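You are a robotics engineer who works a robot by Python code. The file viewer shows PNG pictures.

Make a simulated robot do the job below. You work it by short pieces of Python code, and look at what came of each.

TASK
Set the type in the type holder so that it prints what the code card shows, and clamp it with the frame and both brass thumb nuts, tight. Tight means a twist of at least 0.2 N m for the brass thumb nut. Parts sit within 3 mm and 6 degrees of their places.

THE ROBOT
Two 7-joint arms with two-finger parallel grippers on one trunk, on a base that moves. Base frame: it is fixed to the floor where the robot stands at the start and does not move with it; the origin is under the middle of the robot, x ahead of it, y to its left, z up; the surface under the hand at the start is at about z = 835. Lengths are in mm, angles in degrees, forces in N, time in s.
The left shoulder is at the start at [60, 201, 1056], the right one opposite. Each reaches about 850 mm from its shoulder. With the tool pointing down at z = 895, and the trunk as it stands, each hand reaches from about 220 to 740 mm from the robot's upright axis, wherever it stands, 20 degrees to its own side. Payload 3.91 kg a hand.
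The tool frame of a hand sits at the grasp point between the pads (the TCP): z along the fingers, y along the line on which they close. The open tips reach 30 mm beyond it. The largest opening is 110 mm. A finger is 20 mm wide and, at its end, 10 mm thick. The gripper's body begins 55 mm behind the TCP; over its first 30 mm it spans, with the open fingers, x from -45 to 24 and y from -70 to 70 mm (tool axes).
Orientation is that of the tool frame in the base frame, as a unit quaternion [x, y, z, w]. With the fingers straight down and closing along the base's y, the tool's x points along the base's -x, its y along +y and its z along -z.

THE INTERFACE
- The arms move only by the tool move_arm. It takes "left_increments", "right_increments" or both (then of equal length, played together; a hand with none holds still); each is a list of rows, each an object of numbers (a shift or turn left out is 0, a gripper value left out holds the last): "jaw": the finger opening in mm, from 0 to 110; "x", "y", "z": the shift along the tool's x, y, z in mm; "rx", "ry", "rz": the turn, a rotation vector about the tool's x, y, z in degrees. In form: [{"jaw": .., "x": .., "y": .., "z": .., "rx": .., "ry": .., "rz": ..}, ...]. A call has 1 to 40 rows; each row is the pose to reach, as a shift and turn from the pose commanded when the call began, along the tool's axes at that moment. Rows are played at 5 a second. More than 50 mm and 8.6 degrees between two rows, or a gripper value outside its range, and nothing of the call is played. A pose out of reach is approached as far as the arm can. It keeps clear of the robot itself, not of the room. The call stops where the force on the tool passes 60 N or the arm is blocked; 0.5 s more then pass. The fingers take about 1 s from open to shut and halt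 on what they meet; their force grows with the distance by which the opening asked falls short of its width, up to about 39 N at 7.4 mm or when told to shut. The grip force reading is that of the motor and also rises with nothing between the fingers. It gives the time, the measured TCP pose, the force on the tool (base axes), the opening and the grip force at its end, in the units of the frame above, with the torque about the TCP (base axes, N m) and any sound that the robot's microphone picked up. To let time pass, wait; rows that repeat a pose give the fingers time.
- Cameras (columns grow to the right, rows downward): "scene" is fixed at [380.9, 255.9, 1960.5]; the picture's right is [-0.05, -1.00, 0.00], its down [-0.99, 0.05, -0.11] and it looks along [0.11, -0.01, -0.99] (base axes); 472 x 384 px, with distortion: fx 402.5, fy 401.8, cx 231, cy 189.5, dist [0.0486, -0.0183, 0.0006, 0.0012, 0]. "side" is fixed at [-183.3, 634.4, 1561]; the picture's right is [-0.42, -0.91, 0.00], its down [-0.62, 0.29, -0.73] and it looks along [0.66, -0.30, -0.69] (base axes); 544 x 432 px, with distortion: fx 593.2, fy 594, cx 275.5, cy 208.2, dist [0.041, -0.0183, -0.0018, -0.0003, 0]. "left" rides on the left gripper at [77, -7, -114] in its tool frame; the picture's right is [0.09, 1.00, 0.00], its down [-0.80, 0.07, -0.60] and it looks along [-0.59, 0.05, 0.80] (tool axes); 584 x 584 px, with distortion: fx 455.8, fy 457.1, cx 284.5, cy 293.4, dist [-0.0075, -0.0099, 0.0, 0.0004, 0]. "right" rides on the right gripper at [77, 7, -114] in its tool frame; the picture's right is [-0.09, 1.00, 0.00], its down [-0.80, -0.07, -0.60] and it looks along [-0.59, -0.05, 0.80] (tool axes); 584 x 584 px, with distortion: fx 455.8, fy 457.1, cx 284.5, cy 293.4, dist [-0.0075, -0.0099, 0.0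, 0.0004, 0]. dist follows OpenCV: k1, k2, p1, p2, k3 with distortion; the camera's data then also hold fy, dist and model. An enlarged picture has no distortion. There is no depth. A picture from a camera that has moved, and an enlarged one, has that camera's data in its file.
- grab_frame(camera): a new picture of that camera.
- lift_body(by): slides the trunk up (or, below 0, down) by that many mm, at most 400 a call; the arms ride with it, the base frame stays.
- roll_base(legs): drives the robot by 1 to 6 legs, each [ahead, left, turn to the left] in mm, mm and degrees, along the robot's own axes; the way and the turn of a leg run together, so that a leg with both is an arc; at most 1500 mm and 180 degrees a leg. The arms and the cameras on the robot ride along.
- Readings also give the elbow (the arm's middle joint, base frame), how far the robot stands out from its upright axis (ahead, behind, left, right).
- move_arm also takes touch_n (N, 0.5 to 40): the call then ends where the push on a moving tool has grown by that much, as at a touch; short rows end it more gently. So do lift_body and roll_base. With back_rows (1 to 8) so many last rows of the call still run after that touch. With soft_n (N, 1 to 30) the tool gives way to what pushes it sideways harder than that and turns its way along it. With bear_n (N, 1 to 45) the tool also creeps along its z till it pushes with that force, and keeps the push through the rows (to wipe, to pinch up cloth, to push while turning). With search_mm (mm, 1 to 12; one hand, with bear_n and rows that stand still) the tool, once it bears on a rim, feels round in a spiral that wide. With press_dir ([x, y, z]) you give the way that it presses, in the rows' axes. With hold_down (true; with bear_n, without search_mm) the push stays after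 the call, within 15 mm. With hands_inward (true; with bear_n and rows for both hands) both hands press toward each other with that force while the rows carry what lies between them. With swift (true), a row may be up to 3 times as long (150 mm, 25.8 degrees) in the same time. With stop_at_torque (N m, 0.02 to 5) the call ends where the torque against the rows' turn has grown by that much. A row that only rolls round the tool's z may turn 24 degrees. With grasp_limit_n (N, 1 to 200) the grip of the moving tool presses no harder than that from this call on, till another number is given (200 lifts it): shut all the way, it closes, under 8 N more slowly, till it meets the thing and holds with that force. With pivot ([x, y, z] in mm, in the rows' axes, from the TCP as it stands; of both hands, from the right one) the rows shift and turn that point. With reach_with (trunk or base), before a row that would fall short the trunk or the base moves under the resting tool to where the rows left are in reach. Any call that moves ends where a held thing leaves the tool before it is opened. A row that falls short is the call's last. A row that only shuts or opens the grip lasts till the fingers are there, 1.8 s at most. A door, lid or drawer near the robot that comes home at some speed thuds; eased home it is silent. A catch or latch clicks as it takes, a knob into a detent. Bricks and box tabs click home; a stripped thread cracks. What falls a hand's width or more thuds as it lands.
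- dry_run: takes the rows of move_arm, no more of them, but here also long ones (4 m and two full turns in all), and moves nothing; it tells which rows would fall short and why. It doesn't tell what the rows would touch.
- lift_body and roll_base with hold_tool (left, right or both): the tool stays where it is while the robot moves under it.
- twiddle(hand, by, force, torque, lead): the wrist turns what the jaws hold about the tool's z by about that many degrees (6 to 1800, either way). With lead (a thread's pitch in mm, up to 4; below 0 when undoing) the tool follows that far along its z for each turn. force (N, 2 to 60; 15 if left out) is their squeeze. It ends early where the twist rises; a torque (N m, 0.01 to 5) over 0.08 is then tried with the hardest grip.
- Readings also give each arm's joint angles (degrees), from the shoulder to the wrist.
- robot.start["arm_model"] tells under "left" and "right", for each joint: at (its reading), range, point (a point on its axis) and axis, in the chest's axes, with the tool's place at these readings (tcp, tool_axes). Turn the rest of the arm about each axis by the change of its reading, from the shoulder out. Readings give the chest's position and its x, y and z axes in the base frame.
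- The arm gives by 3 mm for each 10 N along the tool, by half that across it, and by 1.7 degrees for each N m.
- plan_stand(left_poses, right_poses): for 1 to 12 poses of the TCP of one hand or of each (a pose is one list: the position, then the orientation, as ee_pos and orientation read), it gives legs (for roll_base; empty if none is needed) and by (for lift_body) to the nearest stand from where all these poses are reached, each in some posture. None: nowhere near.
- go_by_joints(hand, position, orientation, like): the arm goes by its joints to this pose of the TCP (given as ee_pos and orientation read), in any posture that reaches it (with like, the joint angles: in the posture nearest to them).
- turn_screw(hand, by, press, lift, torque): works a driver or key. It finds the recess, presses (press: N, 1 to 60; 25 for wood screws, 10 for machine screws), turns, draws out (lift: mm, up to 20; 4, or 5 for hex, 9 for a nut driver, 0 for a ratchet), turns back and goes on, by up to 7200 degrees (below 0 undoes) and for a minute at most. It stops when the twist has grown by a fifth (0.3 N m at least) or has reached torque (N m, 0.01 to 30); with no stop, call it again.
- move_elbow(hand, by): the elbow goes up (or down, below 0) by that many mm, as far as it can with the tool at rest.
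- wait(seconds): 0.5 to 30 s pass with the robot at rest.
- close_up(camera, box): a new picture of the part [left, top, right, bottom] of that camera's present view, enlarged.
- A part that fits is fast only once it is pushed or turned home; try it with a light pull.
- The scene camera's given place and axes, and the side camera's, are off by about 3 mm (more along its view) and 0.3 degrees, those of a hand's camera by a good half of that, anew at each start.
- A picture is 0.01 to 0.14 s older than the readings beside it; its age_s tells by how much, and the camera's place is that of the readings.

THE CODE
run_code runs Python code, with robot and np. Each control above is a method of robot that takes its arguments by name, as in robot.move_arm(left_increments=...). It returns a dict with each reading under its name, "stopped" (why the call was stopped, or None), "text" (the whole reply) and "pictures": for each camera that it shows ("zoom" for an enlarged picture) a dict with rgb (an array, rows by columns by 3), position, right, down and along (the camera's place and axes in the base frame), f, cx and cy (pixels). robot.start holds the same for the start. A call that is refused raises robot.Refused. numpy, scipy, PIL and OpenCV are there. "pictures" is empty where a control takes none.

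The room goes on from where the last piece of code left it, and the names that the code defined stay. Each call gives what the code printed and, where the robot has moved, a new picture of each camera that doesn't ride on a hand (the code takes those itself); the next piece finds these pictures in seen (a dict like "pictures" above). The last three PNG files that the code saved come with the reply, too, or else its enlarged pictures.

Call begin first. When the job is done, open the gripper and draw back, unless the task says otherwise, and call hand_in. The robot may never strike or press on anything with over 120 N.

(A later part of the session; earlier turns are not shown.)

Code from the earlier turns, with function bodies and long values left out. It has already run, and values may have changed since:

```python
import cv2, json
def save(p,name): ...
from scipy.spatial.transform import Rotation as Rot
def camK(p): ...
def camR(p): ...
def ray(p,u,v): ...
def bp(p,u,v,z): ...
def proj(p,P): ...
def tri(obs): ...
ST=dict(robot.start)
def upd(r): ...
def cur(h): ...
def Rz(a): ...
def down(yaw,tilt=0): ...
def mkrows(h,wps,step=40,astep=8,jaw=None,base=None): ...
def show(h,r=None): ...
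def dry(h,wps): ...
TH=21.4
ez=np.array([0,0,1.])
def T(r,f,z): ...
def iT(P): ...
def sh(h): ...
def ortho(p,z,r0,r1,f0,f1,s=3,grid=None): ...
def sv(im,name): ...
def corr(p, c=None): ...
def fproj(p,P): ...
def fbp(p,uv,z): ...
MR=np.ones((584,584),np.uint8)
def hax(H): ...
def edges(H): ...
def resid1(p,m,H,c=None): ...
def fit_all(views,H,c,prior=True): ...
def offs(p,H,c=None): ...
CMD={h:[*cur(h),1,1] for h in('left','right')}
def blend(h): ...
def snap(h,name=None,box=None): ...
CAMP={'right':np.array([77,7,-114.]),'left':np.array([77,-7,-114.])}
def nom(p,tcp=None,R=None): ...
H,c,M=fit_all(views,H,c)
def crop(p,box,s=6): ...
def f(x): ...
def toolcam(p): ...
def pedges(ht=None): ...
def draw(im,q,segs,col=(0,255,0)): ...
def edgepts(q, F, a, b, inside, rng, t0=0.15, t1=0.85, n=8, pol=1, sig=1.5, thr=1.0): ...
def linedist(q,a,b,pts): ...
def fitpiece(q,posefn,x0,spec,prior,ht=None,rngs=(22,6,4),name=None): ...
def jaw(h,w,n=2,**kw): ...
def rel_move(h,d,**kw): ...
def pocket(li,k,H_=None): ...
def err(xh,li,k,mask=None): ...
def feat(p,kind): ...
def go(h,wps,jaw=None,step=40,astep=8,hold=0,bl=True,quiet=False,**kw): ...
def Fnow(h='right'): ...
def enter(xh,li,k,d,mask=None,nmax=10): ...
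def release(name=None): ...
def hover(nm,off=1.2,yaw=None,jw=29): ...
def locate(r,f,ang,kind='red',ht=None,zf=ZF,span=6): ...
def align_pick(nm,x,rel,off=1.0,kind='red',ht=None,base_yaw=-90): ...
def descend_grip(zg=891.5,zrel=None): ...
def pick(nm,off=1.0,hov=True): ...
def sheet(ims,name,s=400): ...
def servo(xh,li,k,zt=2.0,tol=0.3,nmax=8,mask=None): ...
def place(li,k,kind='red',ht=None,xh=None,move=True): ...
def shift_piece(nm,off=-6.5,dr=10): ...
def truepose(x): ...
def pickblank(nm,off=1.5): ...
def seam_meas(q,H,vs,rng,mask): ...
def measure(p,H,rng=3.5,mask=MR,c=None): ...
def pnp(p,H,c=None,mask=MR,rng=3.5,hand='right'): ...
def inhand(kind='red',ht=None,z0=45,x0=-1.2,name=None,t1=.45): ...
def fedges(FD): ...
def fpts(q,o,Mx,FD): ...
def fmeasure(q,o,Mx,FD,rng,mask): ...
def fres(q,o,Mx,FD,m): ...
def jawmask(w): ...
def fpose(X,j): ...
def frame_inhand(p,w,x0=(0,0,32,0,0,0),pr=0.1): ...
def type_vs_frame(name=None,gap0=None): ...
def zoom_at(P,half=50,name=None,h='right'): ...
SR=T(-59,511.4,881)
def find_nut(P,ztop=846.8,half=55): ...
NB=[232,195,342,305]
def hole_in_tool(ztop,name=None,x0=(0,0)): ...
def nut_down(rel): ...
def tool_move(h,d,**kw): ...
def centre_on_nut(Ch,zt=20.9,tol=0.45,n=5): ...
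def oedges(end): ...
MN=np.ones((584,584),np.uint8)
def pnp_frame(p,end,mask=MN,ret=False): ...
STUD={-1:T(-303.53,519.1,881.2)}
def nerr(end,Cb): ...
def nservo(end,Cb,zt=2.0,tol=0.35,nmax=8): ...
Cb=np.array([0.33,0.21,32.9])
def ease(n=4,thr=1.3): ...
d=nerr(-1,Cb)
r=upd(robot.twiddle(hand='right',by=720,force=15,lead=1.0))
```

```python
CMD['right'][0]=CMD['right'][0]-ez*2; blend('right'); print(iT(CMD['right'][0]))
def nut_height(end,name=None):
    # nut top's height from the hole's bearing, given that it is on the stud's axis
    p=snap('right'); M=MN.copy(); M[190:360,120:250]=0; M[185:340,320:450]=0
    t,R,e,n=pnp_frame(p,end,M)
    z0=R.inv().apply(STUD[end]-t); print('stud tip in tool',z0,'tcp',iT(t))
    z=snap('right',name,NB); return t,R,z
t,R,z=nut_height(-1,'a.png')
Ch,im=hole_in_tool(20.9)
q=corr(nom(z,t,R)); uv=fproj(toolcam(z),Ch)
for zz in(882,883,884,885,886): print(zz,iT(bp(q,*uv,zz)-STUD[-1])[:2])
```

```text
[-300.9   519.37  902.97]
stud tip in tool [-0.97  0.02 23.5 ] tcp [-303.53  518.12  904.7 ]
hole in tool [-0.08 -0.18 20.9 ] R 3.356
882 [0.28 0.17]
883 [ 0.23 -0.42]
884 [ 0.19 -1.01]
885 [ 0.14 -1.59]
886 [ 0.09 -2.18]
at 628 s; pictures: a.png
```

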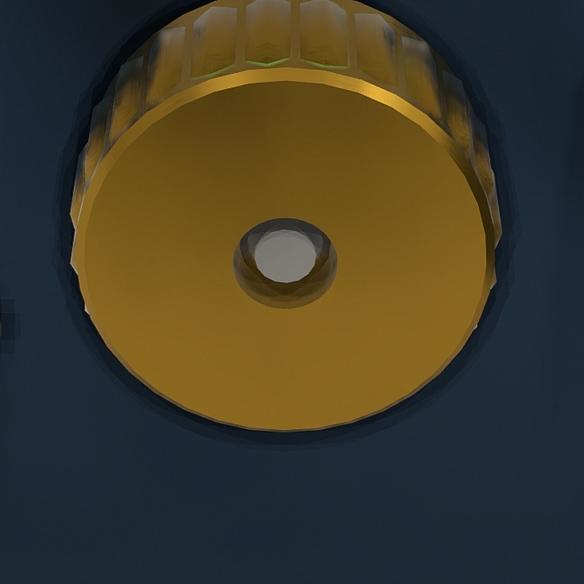

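```python
tool_move('right',[-1.0,-0.2,1.0],bl=False,hold=1)
t,R,z=nut_height(-1)
r=upd(robot.twiddle(hand='right',by=1800,force=15,lead=1.0,torque=0.35)); print(r['text']); sh('right')
CMD['right'][0]=cur('right')[0]; CMD['right'][2]=1
t,R,z=nut_height(-1,'a.png')
```

```text
stud tip in tool [ 0.14  0.32 23.08] tcp [-303.23  519.22  904.28]
time_s: 693.3
left_ee_pos: [-3.7, 906.1, 1130.8]
left_orientation: [-0.437, 0.9, 0.0, 0.0]
left_ft_force: [0.3, 0.3, 0.2]
left_mean force: [0.03, -0.08, -0.05]
left_wrist_torque: [0.04, -0.01, 0.0]
left_gripper_width: 110.2
left_grip_force: 0.0
left_joint angles: [31.4, -1.0, -22.8, 81.5, -12.1, 83.0, -24.7]
left_elbow: [-75.0, 601.9, 1372.8]
right_ee_pos: [372.9, 469.6, 899.8]
right_orientation: [0.779, 0.627, -0.007, 0.003]
right_ft_force: [-0.1, 0.6, 0.2]
right_mean force: [0.27, 0.29, -0.43]
right_wrist_torque: [0.01, -0.01, -0.02]
right_gripper_width: 40.7
right_grip_force: 0.0
right_joint angles: [-61.5, 57.6, -43.2, 97.1, 24.4, 49.2, 136.9]
right_elbow: [180.6, 338.4, 1313.1]
trunk travel left (down, up): [-501.0, 89.0]
robot x, y, heading: [-10.6, 292.0, 22.1]
stands out: [499.0, 287.0, 635.0, 295.0]
chest position: [-8.9, 291.9, 1056.2]
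chest axes: [[0.9275, 0.3737, -0.0012], [-0.3737, 0.9275, -0.0015], [0.0006, 0.0018, 1.0]]
fingers rolled: 841.0
strokes: 8
stopped: the twist at the wrist rose to the torque asked for
right t 693.3 T [-301.16  518.54  899.8 ] yaw -123.74 lean [ 0.57 -0.66] F [-0.6   0.13  0.2 ] w 40.7 gf 0.0 stop the twist at the wrist rose to the torque asked for
Traceback (most recent call last):
  File "code75", line 6, in <module>
    t,R,z=nut_height(-1,'a.png')
          ~~~~~~~~~~^^^^^^^^^^^^
  File "code74", line 6, in nut_height
    t,R,e,n=pnp_frame(p,end,M)
            ~~~~~~~~~^^^^^^^^^
  File "code70", line 25, in pnp_frame
    ok=np.where(d>0.45*d.max())[0]; j=ok[0]
                                      ~~^^^
IndexError: index 0 is out of bounds for axis 0 with size 0
at 693 s; pictures: scene, side, 977_zoom.png
```

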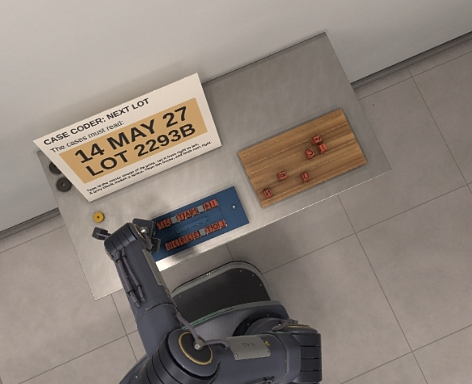

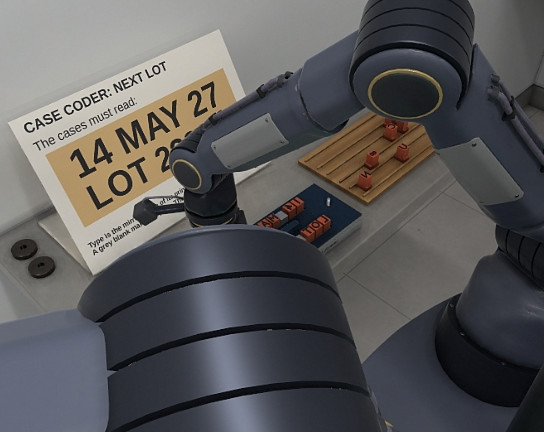

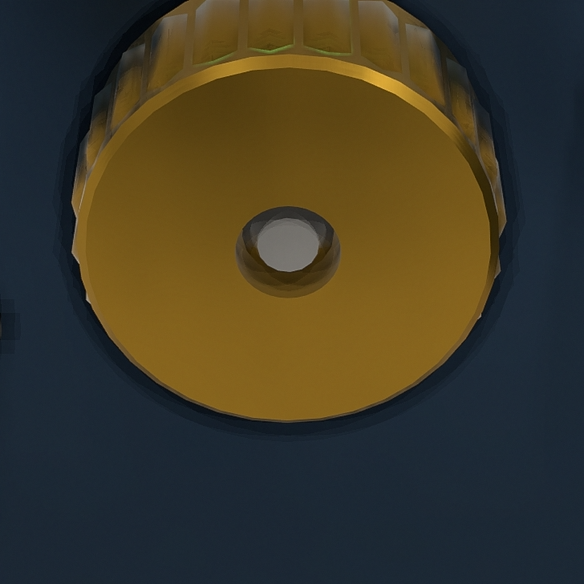

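```python
CMD['right']=[*cur('right'),1,1]
z=snap('right','a.png',NB)
rel_move('right',(0,0,45),step=10,touch_n=5)
go('right',[(T(-302,505,965),down(TH-30)),(T(-302,490,960),down(TH))],jaw=110,hold=1)
# lean the tool so that the camera looks more level
Rl=down(TH,-28); print(iT(Rl.as_matrix()[:,2]),iT(Rl.apply(CAMP['right'])))
print(dry('right',[(T(-302,462,915),Rl)]))
```

```text
[-0.    0.47 -0.88] [  -7.   -121.51   64.51]
every row is in reach
at 699 s; pictures: scene, side, a.png
```

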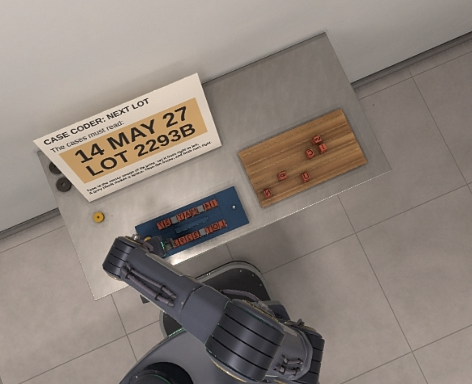

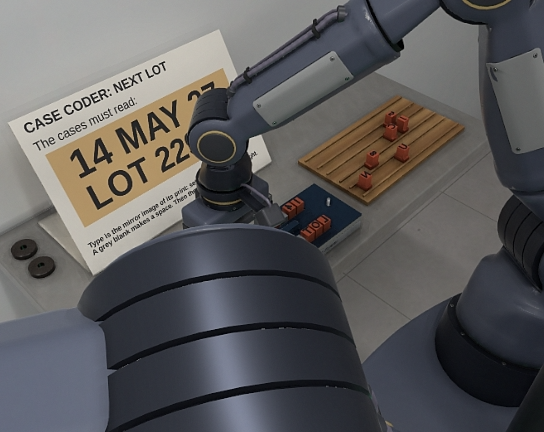

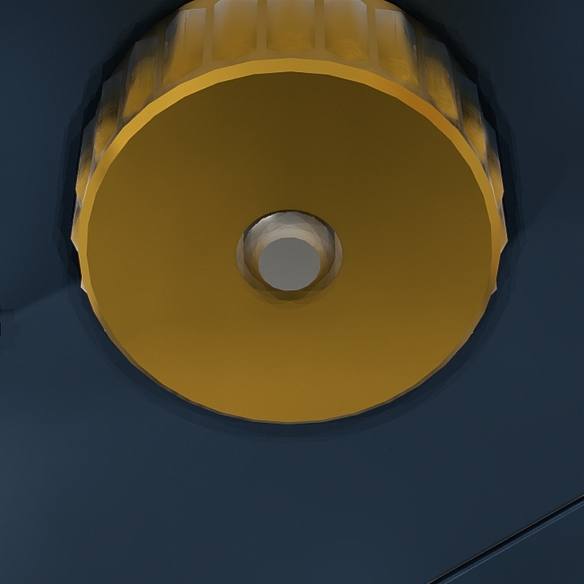

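```python
go('right',[(T(-59,511.4,965),down(TH)),(T(-59,511.4,945),None)],hold=2); sh('right')
pr1=snap('right'); zr1=zoom_at(SR,45,'a.png')
Rl=down(TH-90,-52)
print(iT(Rl.as_matrix()[:,2]),iT(Rl.apply(CAMP['left'])))
wps=[(T(-620,480,1060),down(TH-60,-20)),(T(-480,519,960),Rl),(T(-420,519,895),Rl)]
print(dry('left',wps))
```

```text
right t 701.1 T [-60.77 513.37 946.1 ] yaw 0.03 lean [-0.16 -0.2 ] F [-0.49  0.94  0.1 ] w 110.0 gf 0.1 stop None
[ 0.79  0.   -0.62] [-137.24   -7.      9.51]
every row is in reach
at 701 s; pictures: scene, side, a.png
```

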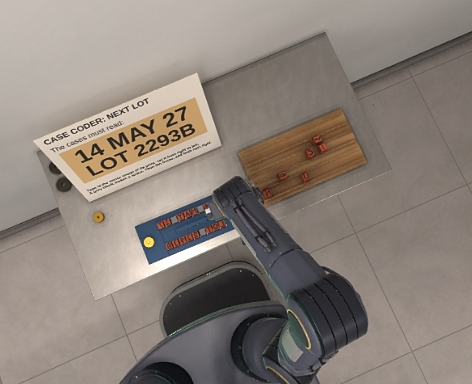

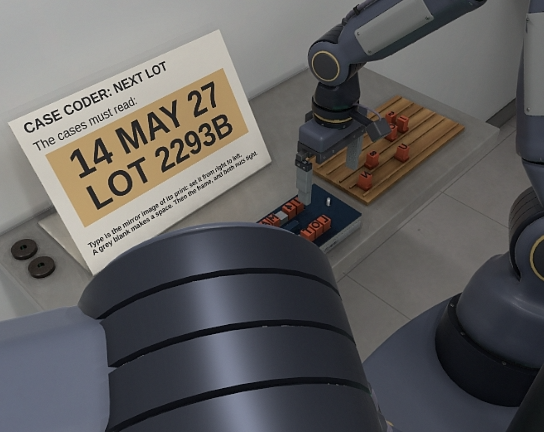

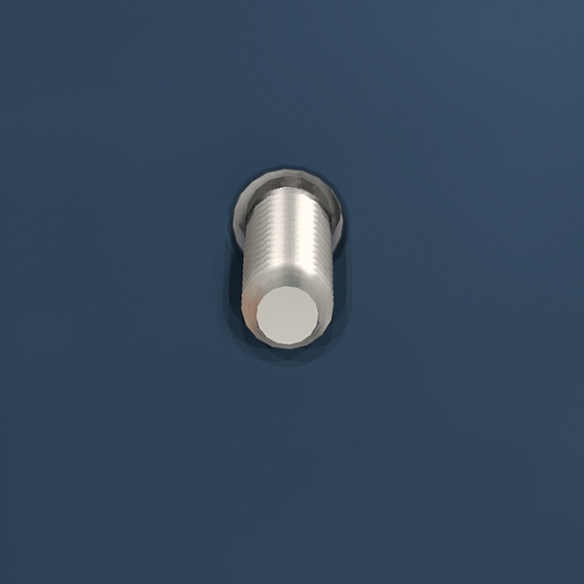

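```python
go('left',wps[:2],hold=1); sh('left')
go('left',wps[2:],step=15,touch_n=6,hold=2); sh('left')
p=snap('left','a.png'); zl=zoom_at(T(-302,519,873),48,'b.png',h='left')
```

```text
left t 705.3 T [-476.64  520.5   959.9 ] yaw -90.00 lean [45.03  0.02] F [ 0.37  0.39 -0.1 ] w 110.2 gf 0.1 stop None
left t 709.3 T [-420.51  517.94  894.2 ] yaw -90.00 lean [45.03  0.02] F [-0.26 -0.65 -0.6 ] w 110.2 gf 0.1 stop None
at 709 s; pictures: scene, side, a.png, b.png
```

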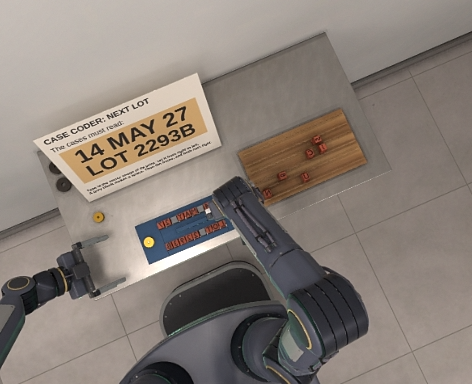

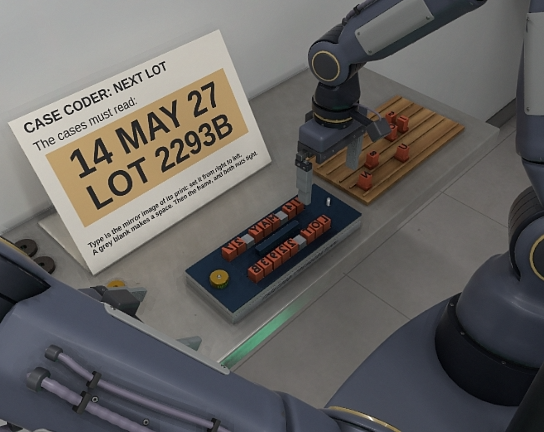

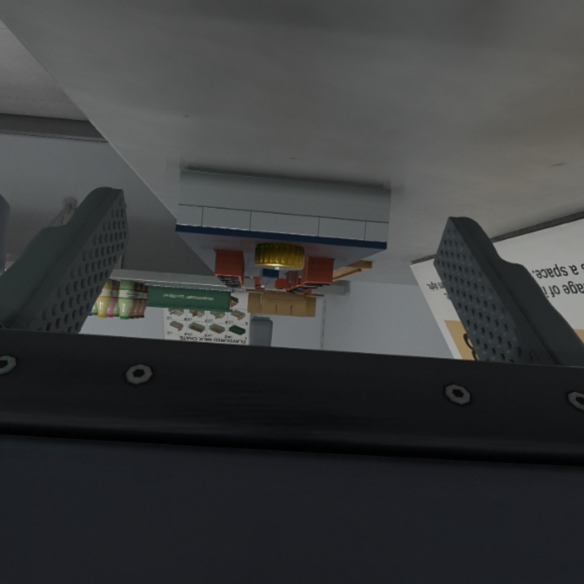

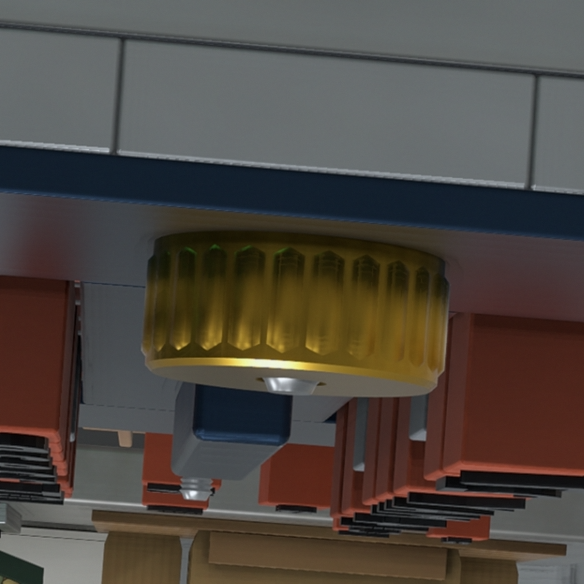

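```python
go('left',[(T(-480,519,960),None),(T(-640,460,1060),down(TH-60,-20)),(T(-800,350,1100),down(TH))],hold=1); sh('left')
go('right',[(T(-45,511.4,935),down(TH+90))],hold=2); sh('right')
pr2=snap('right'); zr2=zoom_at(SR,45,'a.png')
go('right',[(T(-60,511,980),None),(T(-300,540,980),down(TH)),(T(-409,643,970),None),(T(-409,643,900),None)],jaw=44,hold=2); sh('right')
C,rel,im=find_nut(T(-409,643,846.8)); sv(im,'b.png')
```

```text
left t 713.1 T [-802.97  348.3  1099.8 ] yaw 0.16 lean [ 0.18 -0.27] F [ 0.32 -0.02 -0.4 ] w 110.2 gf 0.1 stop None
right t 716.4 T [-42.48 510.71 934.  ] yaw 90.04 lean [-0.06  0.09] F [-1.02 -0.14 -0.3 ] w 110.0 gf 0.2 stop None
right t 720.9 T [-407.86  642.84  897.2 ] yaw 0.03 lean [0.02 0.11] F [-0.56  0.76  0.9 ] w 44.1 gf 0.0 stop None
nut [-408.24  641.52  846.8 ] R 13.56 rel [  0.72  -0.97 -51.73]
at 721 s; pictures: scene, side, a.png, b.png
```

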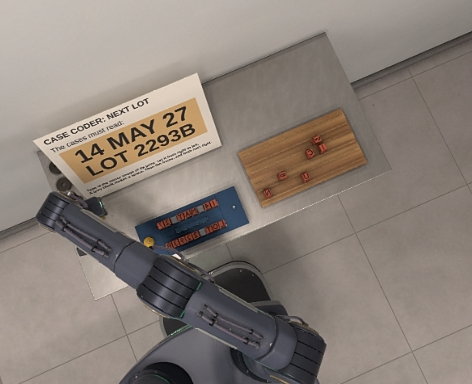

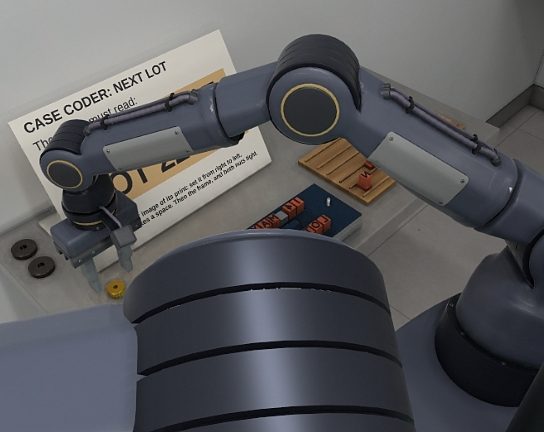

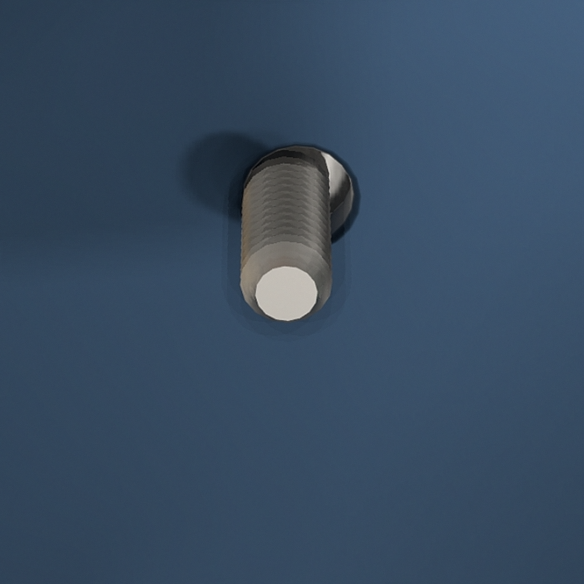

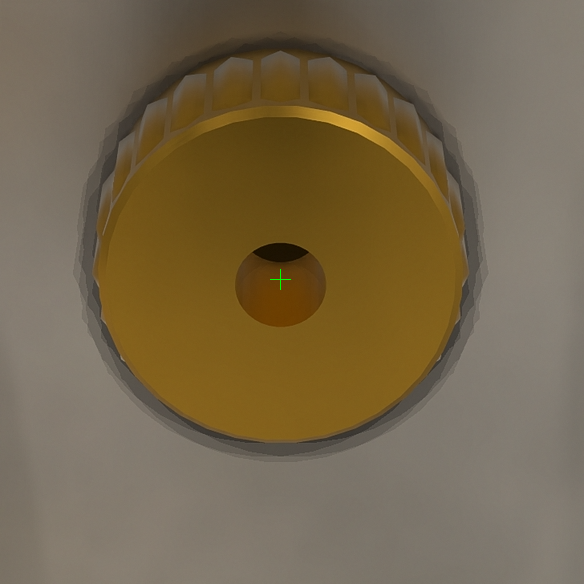

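```python
def nut_down(rel):
    rel_move('right',(iT(rel)[0],iT(rel)[1]+0.4,-(-iT(rel)[2]-28)),bl=False,step=10,touch_n=4)
    r=rel_move('right',(0,0,-14),step=1.5,touch_n=3,bl=False); sh('right'); assert r['stopped']
    hole_in_tool(18.7)
    rel_move('right',(0,0,2.2),bl=False,hold=1); sh('right')
nut_down(rel)
Ch,im=hole_in_tool(20.9)
Ch=centre_on_nut(Ch); sh('right')
jaw('right',0,grasp_limit_n=25); sh('right')
rel_move('right',(0,0,20),step=7,bl=False,hold=1)
Ch,i2=hole_in_tool(20.9,'a.png')
go('right',[(T(-408,620,965),None),(T(-330,530,970),None),(T(-60,511.4,970),None),(T(-60,511.4,955),None)],hold=2); sh('right')
pr3=snap('right','b.png'); zr3=snap('right','c.png',[225,150,345,270])
```

```text
STOP/OFF stopped in row 10 (right hand): the force on the tool changed by as much as was asked; the commanded pose now lies on the row's line, as far along as the tool got off [2.11 0.02 4.19]
right t 725.0 T [-405.98  642.43  866.  ] yaw 0.03 lean [0.02 0.11] F [-0.8   0.42  0.3 ] w 44.1 gf 0.1 stop stopped in row 10 (right hand): the force on the tool changed by as much as was asked; the commanded pose now lies on the row's line, as far along as the tool got
hole in tool [ 1.81  0.11 18.7 ] R 3.357
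right t 725.5 T [-407.28  641.86  866.9 ] yaw 0.03 lean [0.02 0.11] F [ 0.66 -0.79  1.5 ] w 44.1 gf 0.0 stop None
hole in tool [ 0.65 -0.45 20.9 ] R 3.386
hole in tool [ 0.12 -0.01 20.9 ] R 3.387
right t 726.0 T [-407.04  642.2   865.4 ] yaw 0.03 lean [0.02 0.11] F [ 0.11  0.28 -0.2 ] w 44.1 gf 0.0 stop None
right t 727.6 T [-406.76  642.09  865.7 ] yaw 0.03 lean [-0.09  0.13] F [ 0.89 -0.46  0.7 ] w 26.1 gf 21.0 stop None
hole in tool [ 0.82  0.22 20.9 ] R 3.372
right t 731.7 T [-58.73 511.17 954.4 ] yaw -0.08 lean [-0.09  0.13] F [1.09 0.32 0.4 ] w 26.1 gf 21.0 stop None
at 732 s; pictures: scene, side, a.png, b.png, c.png
```

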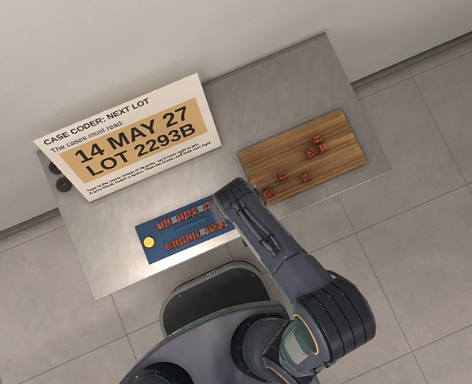

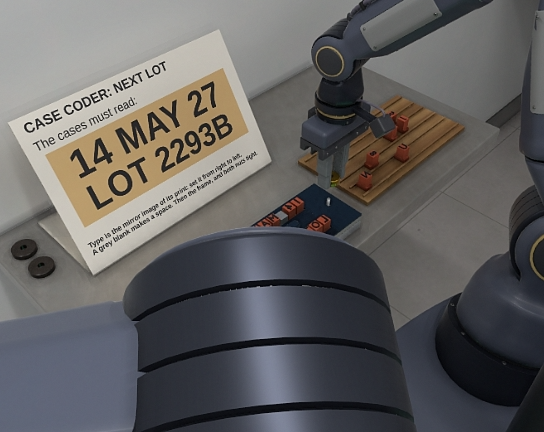

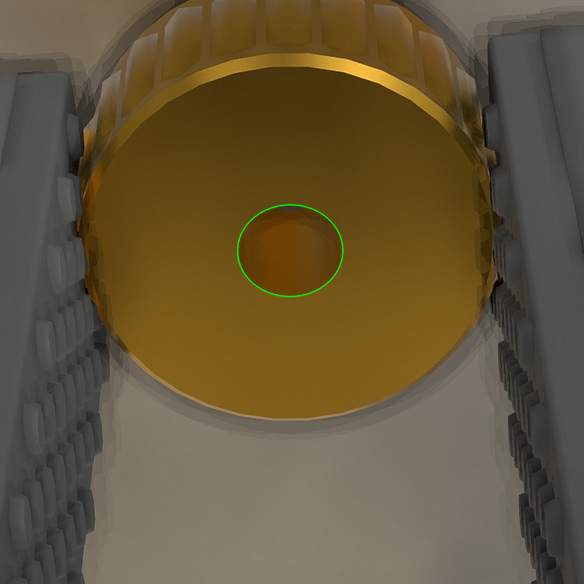

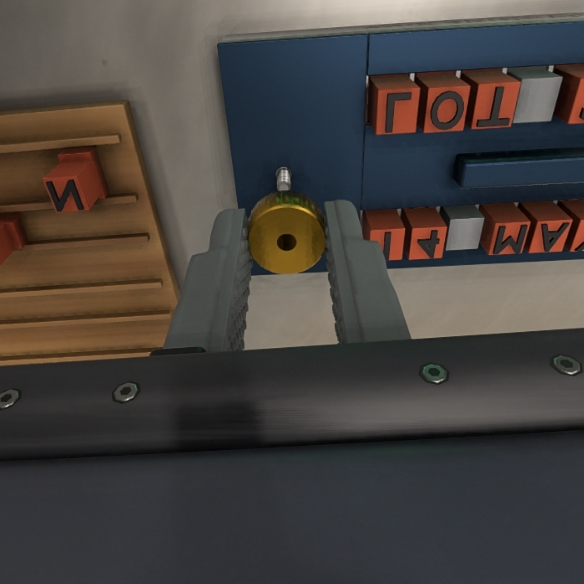

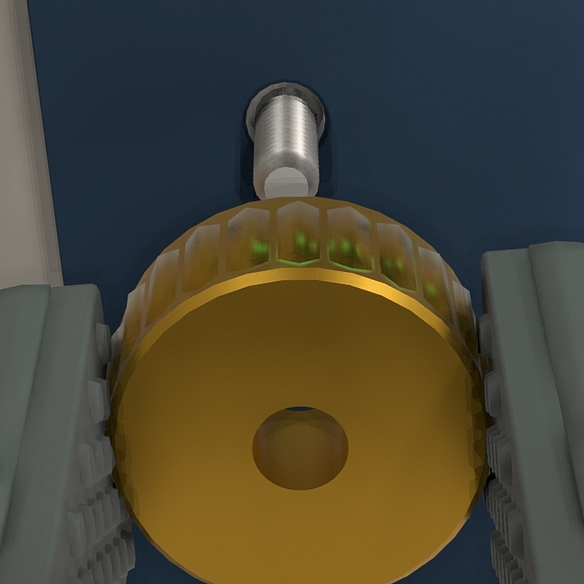

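```python
HF=np.array([H[0],H[1]-0.3,867.2,H[3]-0.25])
ob=[]
for p_,z_,c_,mk in((pr1,zr1,(288,315),MR),(pr2,zr2,(287,293),MR),(pr3,zr3,(286.5,190),MN)):
    t,R,e,n=pnp_frame(p_,1,mk); print(iT(t),iT(p_['tcp']),e,n); ob.append((corr(nom(z_,t,R)),*c_))
    print('   tip at 881.2',iT(bp(*ob[-1],881.2)))
print(iT(tri(ob)))
STUD[1]=np.mean([bp(*o_,881.2) for o_ in ob],0)
assert np.abs(np.array([bp(*o_,881.2) for o_ in ob])-STUD[1]).max()<0.6
Cb=np.array([0.8,0.22,32.9])
d=nservo(1,Cb)
r=rel_move('right',(-d[0]*.5,-d[1]*.5,-8),step=1,touch_n=3,bl=False); d=nerr(1,Cb); sh('right')
Ch,im=hole_in_tool(20.9,'a.png')
```

```text
[-60.42 512.   946.3 ] [-59.44 511.89 945.27] 0.02867724710966578 [25, 20, 21]
   tip at 881.2 [-58.24 511.3  881.2 ]
[-43.74 510.11 935.54] [-44.5  511.26 934.8 ] 0.023285512532209108 [17, 18, 21]
   tip at 881.2 [-57.95 511.25 881.2 ]
[-59.26 508.57 955.09] [-59.58 511.32 954.8 ] 0.020599670876034603 [25, 9, 13]
   tip at 881.2 [-58.25 511.67 881.2 ]
[-58.18 511.44 881.06]
  nut err [-1.35 -3.61 40.99] fit 0.021 [25, 9, 13] F [1.09 0.32 0.4 ] lean [-0.02  0.05]
  nut err [-1.24  1.71  6.29] fit 0.019 [24, 9, 11] F [-0.54 -0.   -0.9 ] lean [0.   0.05]
  nut err [-0.24 -0.67  1.72] fit 0.020 [23, 10, 10] F [-0.16 -0.69 -1.  ] lean [0.   0.04]
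  nut err [ 0.47 -0.4   1.37] fit 0.024 [23, 10, 10] F [ 0.2   0.24 -0.2 ] lean [0.   0.04]
  nut err [ 0.52 -0.2   1.15] fit 0.021 [23, 10, 10] F [-0.13  0.48 -0.1 ] lean [-0.    0.04]
  nut err [-0.49 -0.2   1.49] fit 0.024 [23, 9, 10] F [-0.75  0.83 -0.5 ] lean [-0.03  0.05]
  nut err [-0.13  0.11  1.63] fit 0.020 [23, 10, 10] F [-0.66 -0.6   0.2 ] lean [-0.05  0.05]
  nut err [ 0.17  0.3  -5.16] fit 0.022 [22, 10, 9] F [-0.59 -2.88  0.  ] lean [-0.06  0.04]
right t 738.6 T [-57.39 513.23 907.2 ] yaw 0.03 lean [-0.25 -0.07] F [-0.59 -2.88  0.  ] w 26.0 gf 20.7 stop None
hole in tool [ 0.95  0.23 20.9 ] R 3.362
at 739 s; pictures: scene, side, a.png
```

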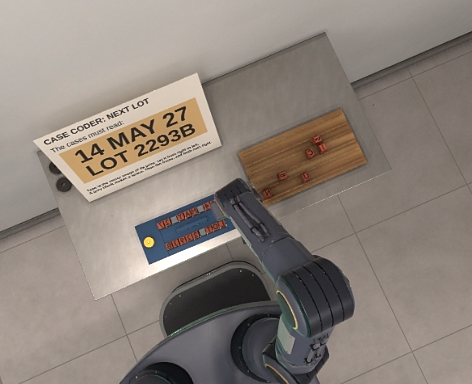

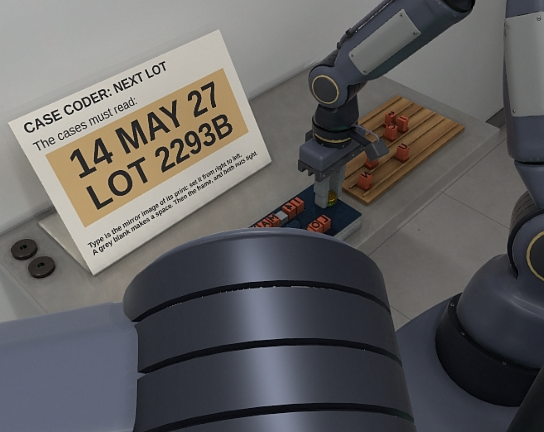

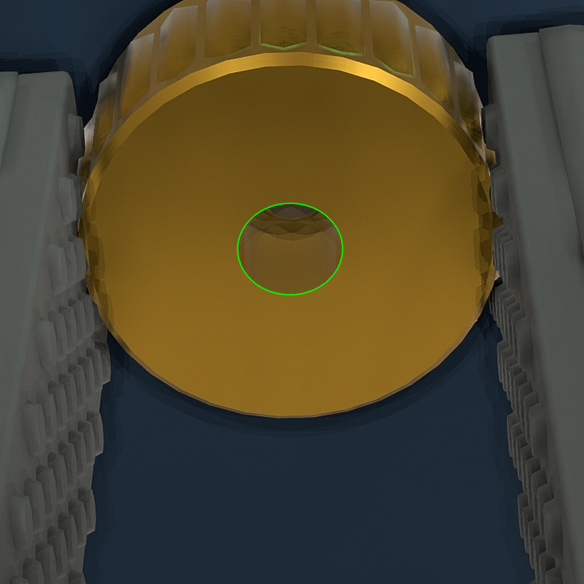

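```python
rel_move('right',(-0.1,-0.6,0),bl=False,hold=1)
r=rel_move('right',(0,0,-6),step=1,touch_n=3.5,bl=False); d=nerr(1,Cb); sh('right')
ease(2,2.0); d=nerr(1,Cb)
assert d[2]<-7.2
_,i1=hole_in_tool(20.9)
r=upd(robot.twiddle(hand='right',by=720,force=15,lead=1.0)); print(r['stopped'],r.get('fingers rolled'),r.get('strokes')); sh('right')
CMD['right'][0]=CMD['right'][0]-ez*2; blend('right')
t,R,z=nut_height(1); sheet([i1,z['rgb']],'a.png',584)
```

```text
STOP/OFF stopped in row 4 (right hand): the force on the tool changed by as much as was asked; the commanded pose now lies on the row's line, as far along as the tool got off [-0.45 -0.73  0.13]
  nut err [-0.07 -0.32 -8.11] fit 0.023 [22, 10, 9] F [-2.14 -1.63 -1.9 ] lean [-0.07  0.05]
right t 740.5 T [-57.69 513.02 903.5 ] yaw 0.03 lean [-0.2   0.16] F [-2.14 -1.63 -1.9 ] w 26.0 gf 20.7 stop stopped in row 4 (right hand): the force on the tool changed by as much as was asked; the commanded pose now lies on the row's line, as far along as the tool got
  F [-1.86 -2.28 -0.6 ] Tq [0.01, 0.0, 0.0]
  F [-0.9   1.53 -2.3 ] Tq [0.0, 0.0, 0.01]
  nut err [-0.08 -0.33 -8.08] fit 0.027 [22, 10, 9] F [-0.9   1.53 -2.3 ] lean [-0.06  0.05]
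hole in tool [ 1.18  0.22 20.9 ] R 3.362
None 720.0 5
right t 780.7 T [-57.6  511.05 902.7 ] yaw -180.67 lean [0.02 0.7 ] F [-0.04 -0.09 -0.1 ] w 40.9 gf 0.1 stop None
Traceback (most recent call last):
  File "code82", line 9, in <module>
    t,R,z=nut_height(1); sheet([i1,z['rgb']],'a.png',584)
          ~~~~~~~~~~^^^
  File "code74", line 6, in nut_height
    t,R,e,n=pnp_frame(p,end,M)
            ~~~~~~~~~^^^^^^^^^
  File "code70", line 25, in pnp_frame
    ok=np.where(d>0.45*d.max())[0]; j=ok[0]
                                      ~~^^^
IndexError: index 0 is out of bounds for axis 0 with size 0
at 781 s; pictures: scene, side, 1045_zoom.png
```

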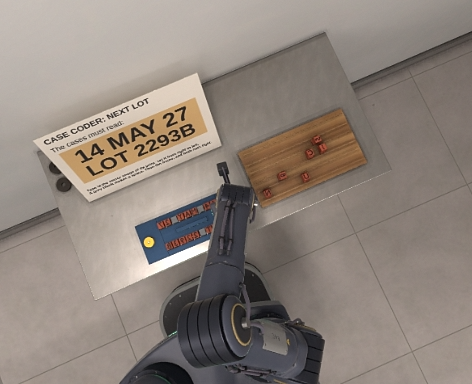

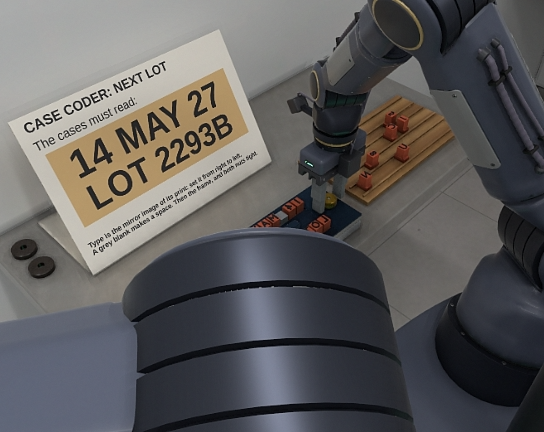

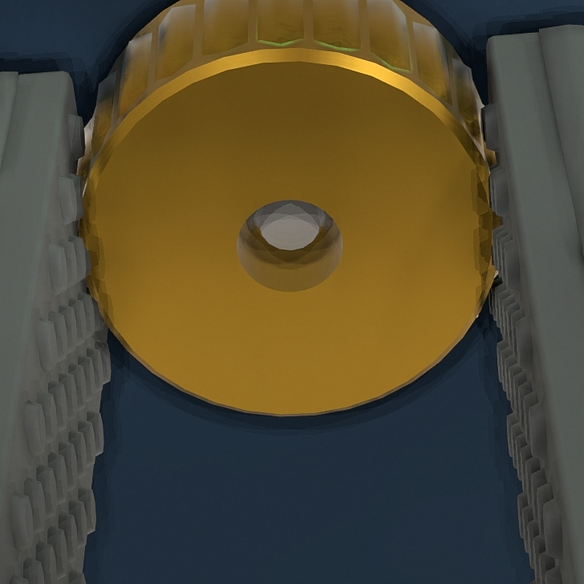

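```python
CMD['right']=[*cur('right'),1,1]
print(ST['right_joint angles'])
Ch,im=hole_in_tool(20.9); z=snap('right','a.png',NB)
```

```text
[-48.1, 48.5, -66.5, 114.1, 35.5, 43.4, 147.3]
hole in tool [ 0.76  0.81 20.9 ] R 3.231
at 781 s; pictures: a.png
```

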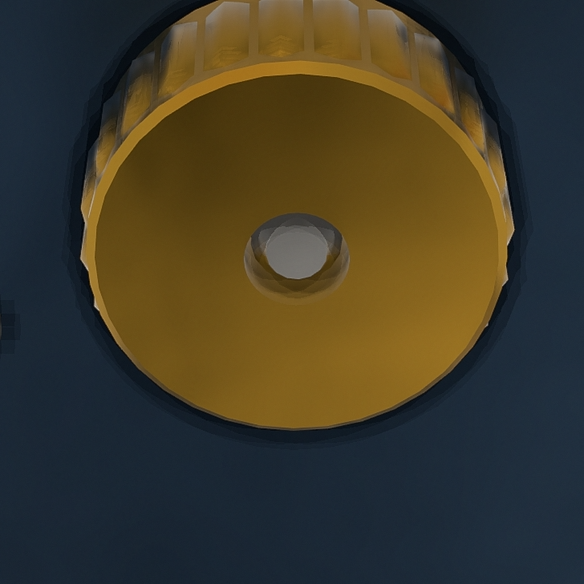

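```python
P=CMD['right'][0].copy()
go('right',[(P,down(TH-120)),(P,down(TH-60)),(P,down(TH))],hold=2,touch_n=6); sh('right')
for i in range(4):
    p=snap('right'); M=MN.copy(); M[190:360,120:250]=0; M[185:340,320:450]=0
    t,R,e,n=pnp_frame(p,1,M); z0=R.inv().apply(STUD[1]-t); print('stud tip in tool',z0,e,n)
    if np.abs(z0[:2]-[0.1,0.25]).max()<0.5 and abs(z0[2]-23)<1: break
    tool_move('right',(z0-[0.1,0.25,23])*0.85,bl=False,hold=1)
r=upd(robot.twiddle(hand='right',by=1800,force=15,lead=1.0,torque=0.35)); print(r['stopped'],r.get('fingers rolled'),r.get('strokes'),[k for k in r if 'sound' in k or 'heard' in k]); sh('right'); print(r['text'][-300:])
CMD['right']=[*cur('right'),1,1]
z=snap('right','a.png',NB)
```

```text
right t 786.3 T [-56.6  511.95 902.8 ] yaw 0.28 lean [ 0.11 -0.02] F [-1.06 -0.23  0.5 ] w 40.9 gf 0.2 stop None
Traceback (most recent call last):
  File "code84", line 6, in <module>
    t,R,e,n=pnp_frame(p,1,M); z0=R.inv().apply(STUD[1]-t); print('stud tip in tool',z0,e,n)
            ~~~~~~~~~^^^^^^^
  File "code70", line 29, in pnp_frame
    m=np.array(m); i=m[:,0].astype(int)
                     ~^^^^^
IndexError: too many indices for array: array is 1-dimensional, but 2 were indexed
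at 786 s; pictures: scene, side
```

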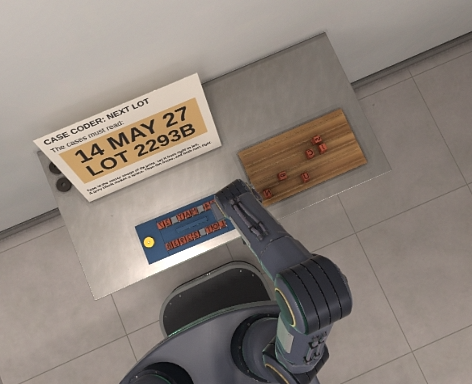

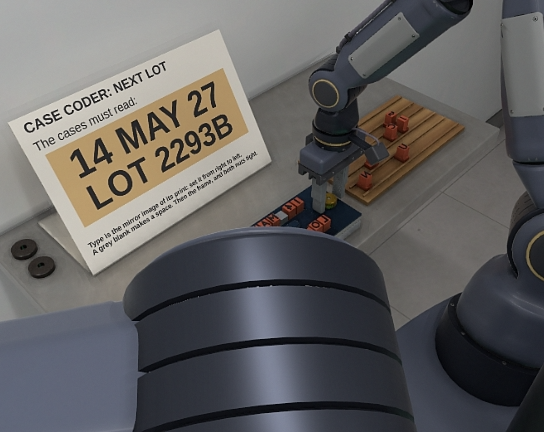

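```python
def nut_in_tool(name=None):
    # fit centre and depth of the 26 mm flat from its far outline against the blue frame
    z=snap('right',None,NB); q=toolcam(z); im=z['rgb'].astype(float)
    m=((im[...,0]-im[...,2])>20).astype(np.uint8); n,lab,st,cen=cv2.connectedComponentsWithStats(m); j=1+st[1:,4].argmax()
    cnt=max(cv2.findContours((lab==j).astype(np.uint8),cv2.RETR_EXTERNAL,cv2.CHAIN_APPROX_NONE)[0],key=len)[:,0].astype(float)
    W=fbp(q,cnt,21.); sel=W[:,0]<np.median(W[:,0])-6
    y0=(W[W[:,0]<0,1].max()+W[W[:,0]<0,1].min())/2; x0=W[:,0].min()+13.1
    wd=W[W[:,0]<3,1].max()-W[W[:,0]<3,1].min()
    print('nut centre in tool at z=21: x %.2f y %.2f width %.2f'%(x0,y0,wd))
    if name: save(z,name)
    return np.array([x0,y0]),wd
c_,wd=nut_in_tool('a.png'); Ch,_=hole_in_tool(20.9); sh('right')
```

```text
nut centre in tool at z=21: x 0.02 y 0.51 width 27.87
hole in tool [ 0.27  0.51 20.9 ] R 3.254
right t 786.3 T [-56.6  511.95 902.8 ] yaw 0.28 lean [ 0.11 -0.02] F [-1.06 -0.23  0.5 ] w 40.9 gf 0.2 stop None
at 786 s; pictures: a.png
```

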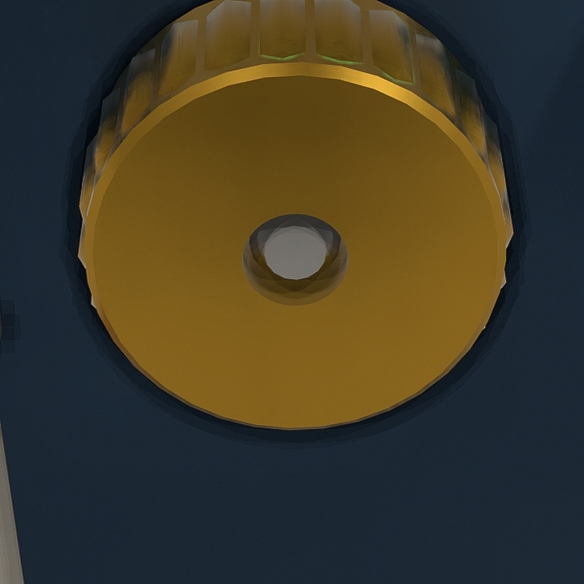

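```python
r=upd(robot.twiddle(hand='right',by=1800,force=15,lead=1.0,torque=0.35)); print(r['text'][-420:]); sh('right')
CMD['right']=[*cur('right'),1,1]
c_,wd=nut_in_tool('a.png')
```

```text
40.2
right_grip_force: 0.1
right_joint angles: [-50.4, 54.5, -72.5, 113.4, 43.6, 48.6, 170.3]
right_elbow: [232.2, 312.8, 1314.0]
trunk travel left (down, up): [-501.0, 89.0]
robot x, y, heading: [-10.6, 292.0, 22.1]
stands out: [504.0, 287.0, 596.0, 298.0]
chest position: [-8.9, 291.2, 1056.5]
chest axes: [[0.9275, 0.3738, -0.0013], [-0.3738, 0.9275, -0.001], [0.0008, 0.0014, 1.0]]
fingers rolled: 1110.0
strokes: 7
right t 847.2 T [-59.13 512.08 901.6 ] yaw 149.77 lean [ 0.05 -0.15] F [ 0.26 -0.43 -0.4 ] w 40.2 gf 0.1 stop None
nut centre in tool at z=21: x 1.40 y 0.90 width 27.27
at 847 s; pictures: scene, side, a.png
```

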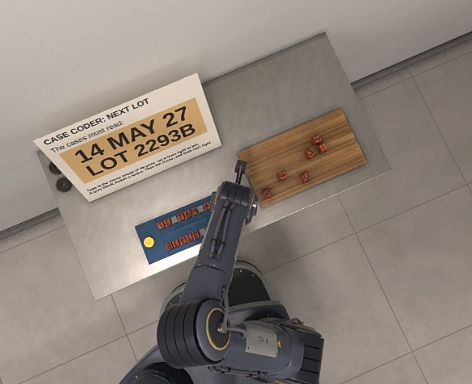

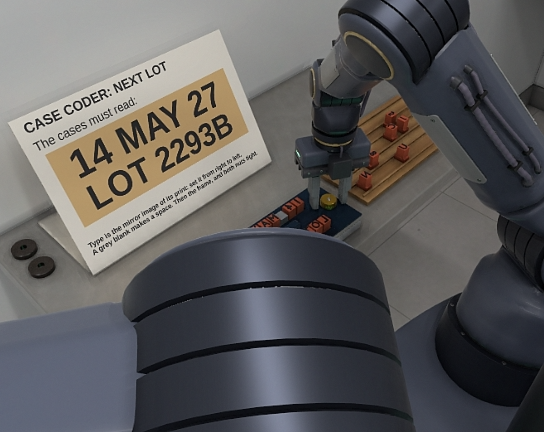

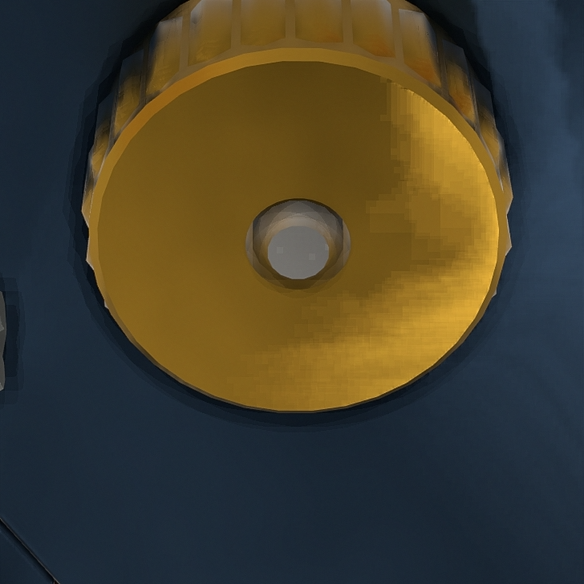

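```python
print(r['text']); print(r.keys())
```

```text
time_s: 847.2
left_ee_pos: [31.1, 872.8, 1100.1]
left_orientation: [-0.185, 0.983, -0.004, -0.002]
left_ft_force: [-0.6, -0.5, -0.5]
left_mean force: [-0.04, 0.13, -0.22]
left_wrist_torque: [-0.01, -0.01, 0.04]
left_gripper_width: 110.2
left_grip_force: 0.0
left_joint angles: [29.9, -3.2, -17.2, 91.8, -14.9, 77.0, -46.2]
left_elbow: [-85.9, 592.5, 1376.3]
right_ee_pos: [455.2, 241.9, 901.6]
right_orientation: [0.997, -0.077, -0.001, 0.001]
right_ft_force: [-0.3, -0.4, -0.4]
right_mean force: [0.47, -0.25, 0.21]
right_wrist_torque: [-0.01, -0.03, 0.01]
right_gripper_width: 40.2
right_grip_force: 0.1
right_joint angles: [-50.4, 54.5, -72.5, 113.4, 43.6, 48.6, 170.3]
right_elbow: [232.2, 312.8, 1314.0]
trunk travel left (down, up): [-501.0, 89.0]
robot x, y, heading: [-10.6, 292.0, 22.1]
stands out: [504.0, 287.0, 596.0, 298.0]
chest position: [-8.9, 291.2, 1056.5]
chest axes: [[0.9275, 0.3738, -0.0013], [-0.3738, 0.9275, -0.001], [0.0008, 0.0014, 1.0]]
fingers rolled: 1110.0
strokes: 7
dict_keys(['stopped', 'text', 'time_s', 'left_ee_pos', 'left_orientation', 'left_ft_force', 'left_mean force', 'left_wrist_torque', 'left_gripper_width', 'left_grip_force', 'left_joint angles', 'left_elbow', 'right_ee_pos', 'right_orientation', 'right_ft_force', 'right_mean force', 'right_wrist_torque', 'right_gripper_width', 'right_grip_force', 'right_joint angles', 'right_elbow', 'trunk travel left (down, up)', 'robot x, y, heading', 'stands out', 'chest position', 'chest axes', 'fingers rolled', 'strokes', 'pictures'])
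at 847 s; pictures: none, as the robot has not moved
```

```python
P=CMD['right'][0].copy()
go('right',[(P,down(TH-150)),(P,down(TH-90)),(P,down(TH-30)),(P,down(TH+20))],hold=2,touch_n=6); sh('right')
def centre_nut(n=5,zt=21.0):
    for i in range(n):
        c_,wd=nut_in_tool()
        zz=21+(27.9/wd-1)*(135+0)  # depth from the apparent width
        k=(zz+114)/135; x=78.8+(c_[0]-78.8)*k; y=6.2+(c_[1]-6.2)*k
        e=np.array([x-0.1,y-0.25,zz-zt]); print('   off',e)
        if np.abs(e[:2]).max()<0.45 and abs(e[2])<1.0: break
        tool_move('right',e*0.85,bl=False,hold=1,touch_n=4)
centre_nut(); sh('right')
z=snap('right','a.png',NB)
```

```text
right t 854.1 T [-56.56 513.44 900.4 ] yaw 20.29 lean [-0.23  0.12] F [ 0.48  0.67 -0.5 ] w 40.2 gf 0.2 stop None
nut centre in tool at z=21: x 1.43 y -0.14 width 27.60
   off [ 0.48 -0.46  1.48]
nut centre in tool at z=21: x 1.21 y 0.62 width 27.73
   off [0.62 0.34 0.85]
nut centre in tool at z=21: x -0.28 y 0.38 width 27.95
   off [-0.25  0.14 -0.22]
right t 855.5 T [-57.57 512.22 899.7 ] yaw 20.18 lean [-0.12 -0.11] F [ 0.4  -0.91  0.  ] w 40.2 gf 0.1 stop None
at 856 s; pictures: scene, side, a.png
```

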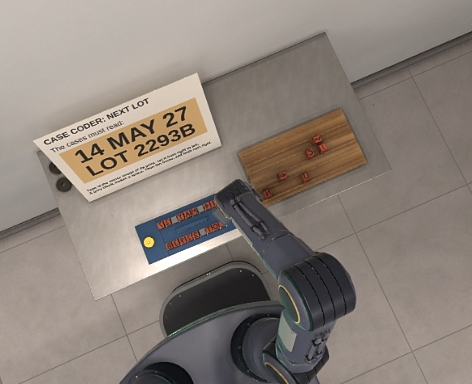

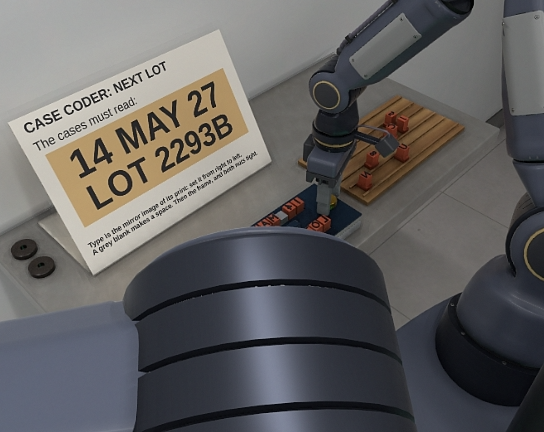

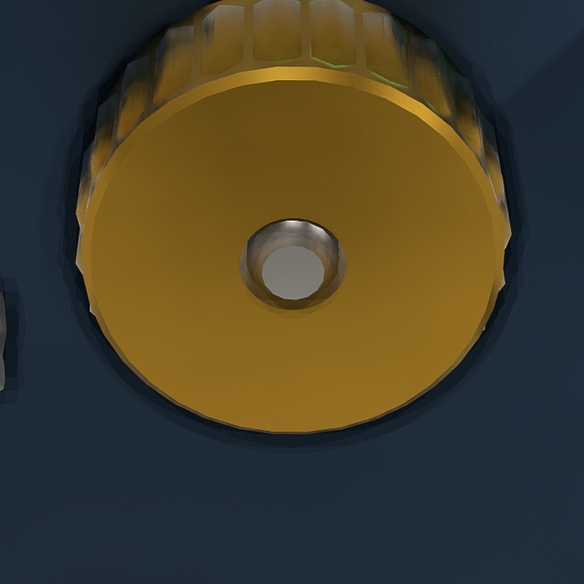

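```python
def tq(n=4):
    v=[]
    for i in range(n): upd(robot.wait(seconds=0.5)); v.append(ST['right_wrist_torque'])
    return np.mean(v,0)
def twist_test(goal=0.33,step=2.0,nmax=30):
    t0=tq(); jaw('right',0,grasp_limit_n=200); sh('right'); t1=tq(); print('open',t0,'shut',t1)
    a=0
    for i in range(nmax):
        r=go('right',[(CMD['right'][0],CMD['right'][1]*Rot.from_euler('z',step,degrees=True))],bl=False,hold=1); a+=step
        t=tq(2)-t0; print(a,t.round(3),'F',Fnow(),ST['right_gripper_width'],[v for k,v in r.items() if 'sound' in k])
        if t[2]>=goal or r['stopped']: break
    print('held',(tq(6)-t0).round(3))
twist_test()
z=snap('right','a.png',NB)
```

```text
right t 858.5 T [-55.83 512.29 899.4 ] yaw 20.18 lean [0. 0.] F [0.07 0.72 0.1 ] w 25.9 gf 39.0 stop None
open [ 0.01  0.   -0.  ] shut [-0.01 -0.02 -0.  ]
2.0 [-0.05 -0.02  0.07] F [ 1.13 -2.59 -0.8 ] 25.9 []
4.0 [0.01 0.01 0.2 ] F [-2.81 -2.23 -0.5 ] 25.9 []
6.0 [-0.05 -0.03  0.13] F [-2.54 -2.65 -0.1 ] 25.9 []
8.0 [ 0.01 -0.03  0.08] F [ 0.29  1.28 -0.3 ] 25.9 []
10.0 [0.05 0.01 0.03] F [-2.3   2.08 -0.6 ] 25.8 []
12.0 [ 0.04 -0.05 -0.03] F [-2.93  2.12  1.6 ] 25.7 []
14.0 [-0.03  0.01  0.09] F [-1.77 -2.32  1.7 ] 25.6 []
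16.0 [0.01 0.01 0.14] F [-3.3  -0.21  0.  ] 25.6 []
18.0 [0.1  0.07 0.18] F [-0.36 -2.01  0.1 ] 25.4 []
20.0 [ 0.05 -0.01  0.19] F [-0.16  2.32  0.6 ] 25.5 []
22.0 [0.07 0.01 0.18] F [-0.86 -2.46 -0.6 ] 25.5 []
24.0 [-0.    0.03  0.2 ] F [-2.06 -2.52  1.3 ] 25.5 []
26.0 [0.   0.04 0.23] F [-1.49 -2.42 -0.2 ] 25.5 []
28.0 [0.08 0.05 0.21] F [-1.69 -2.67  0.3 ] 25.5 []
30.0 [0.06 0.06 0.24] F [-2.23 -2.13 -0.4 ] 25.5 []
32.0 [0.07 0.03 0.24] F [-1.81 -1.87 -0.5 ] 25.5 []
34.0 [ 0.1  -0.03  0.24] F [ 0.31  1.06 -0.4 ] 25.5 []
36.0 [ 0.03 -0.09  0.25] F [0.95 2.42 0.  ] 25.5 []
38.0 [ 0.01 -0.03  0.23] F [0.3 1.6 1.8] 25.5 []
40.0 [-0.13 -0.01  0.23] F [-0.5   2.56  0.7 ] 25.5 []
42.0 [0.09 0.01 0.24] F [-0.69 -2.85  0.5 ] 25.9 []
44.0 [ 0.1  -0.01  0.32] F [-1.94 -1.93 -0.3 ] 25.9 []
46.0 [ 0.04 -0.05  0.32] F [0.71 1.55 0.7 ] 25.9 []
48.0 [ 0.03 -0.03  0.31] F [-0.3  -2.14  0.4 ] 25.9 []
50.0 [-0.04  0.01  0.34] F [-2.46  1.93  0.3 ] 25.9 []
held [0.   0.01 0.17]
at 902 s; pictures: scene, side, a.png
```

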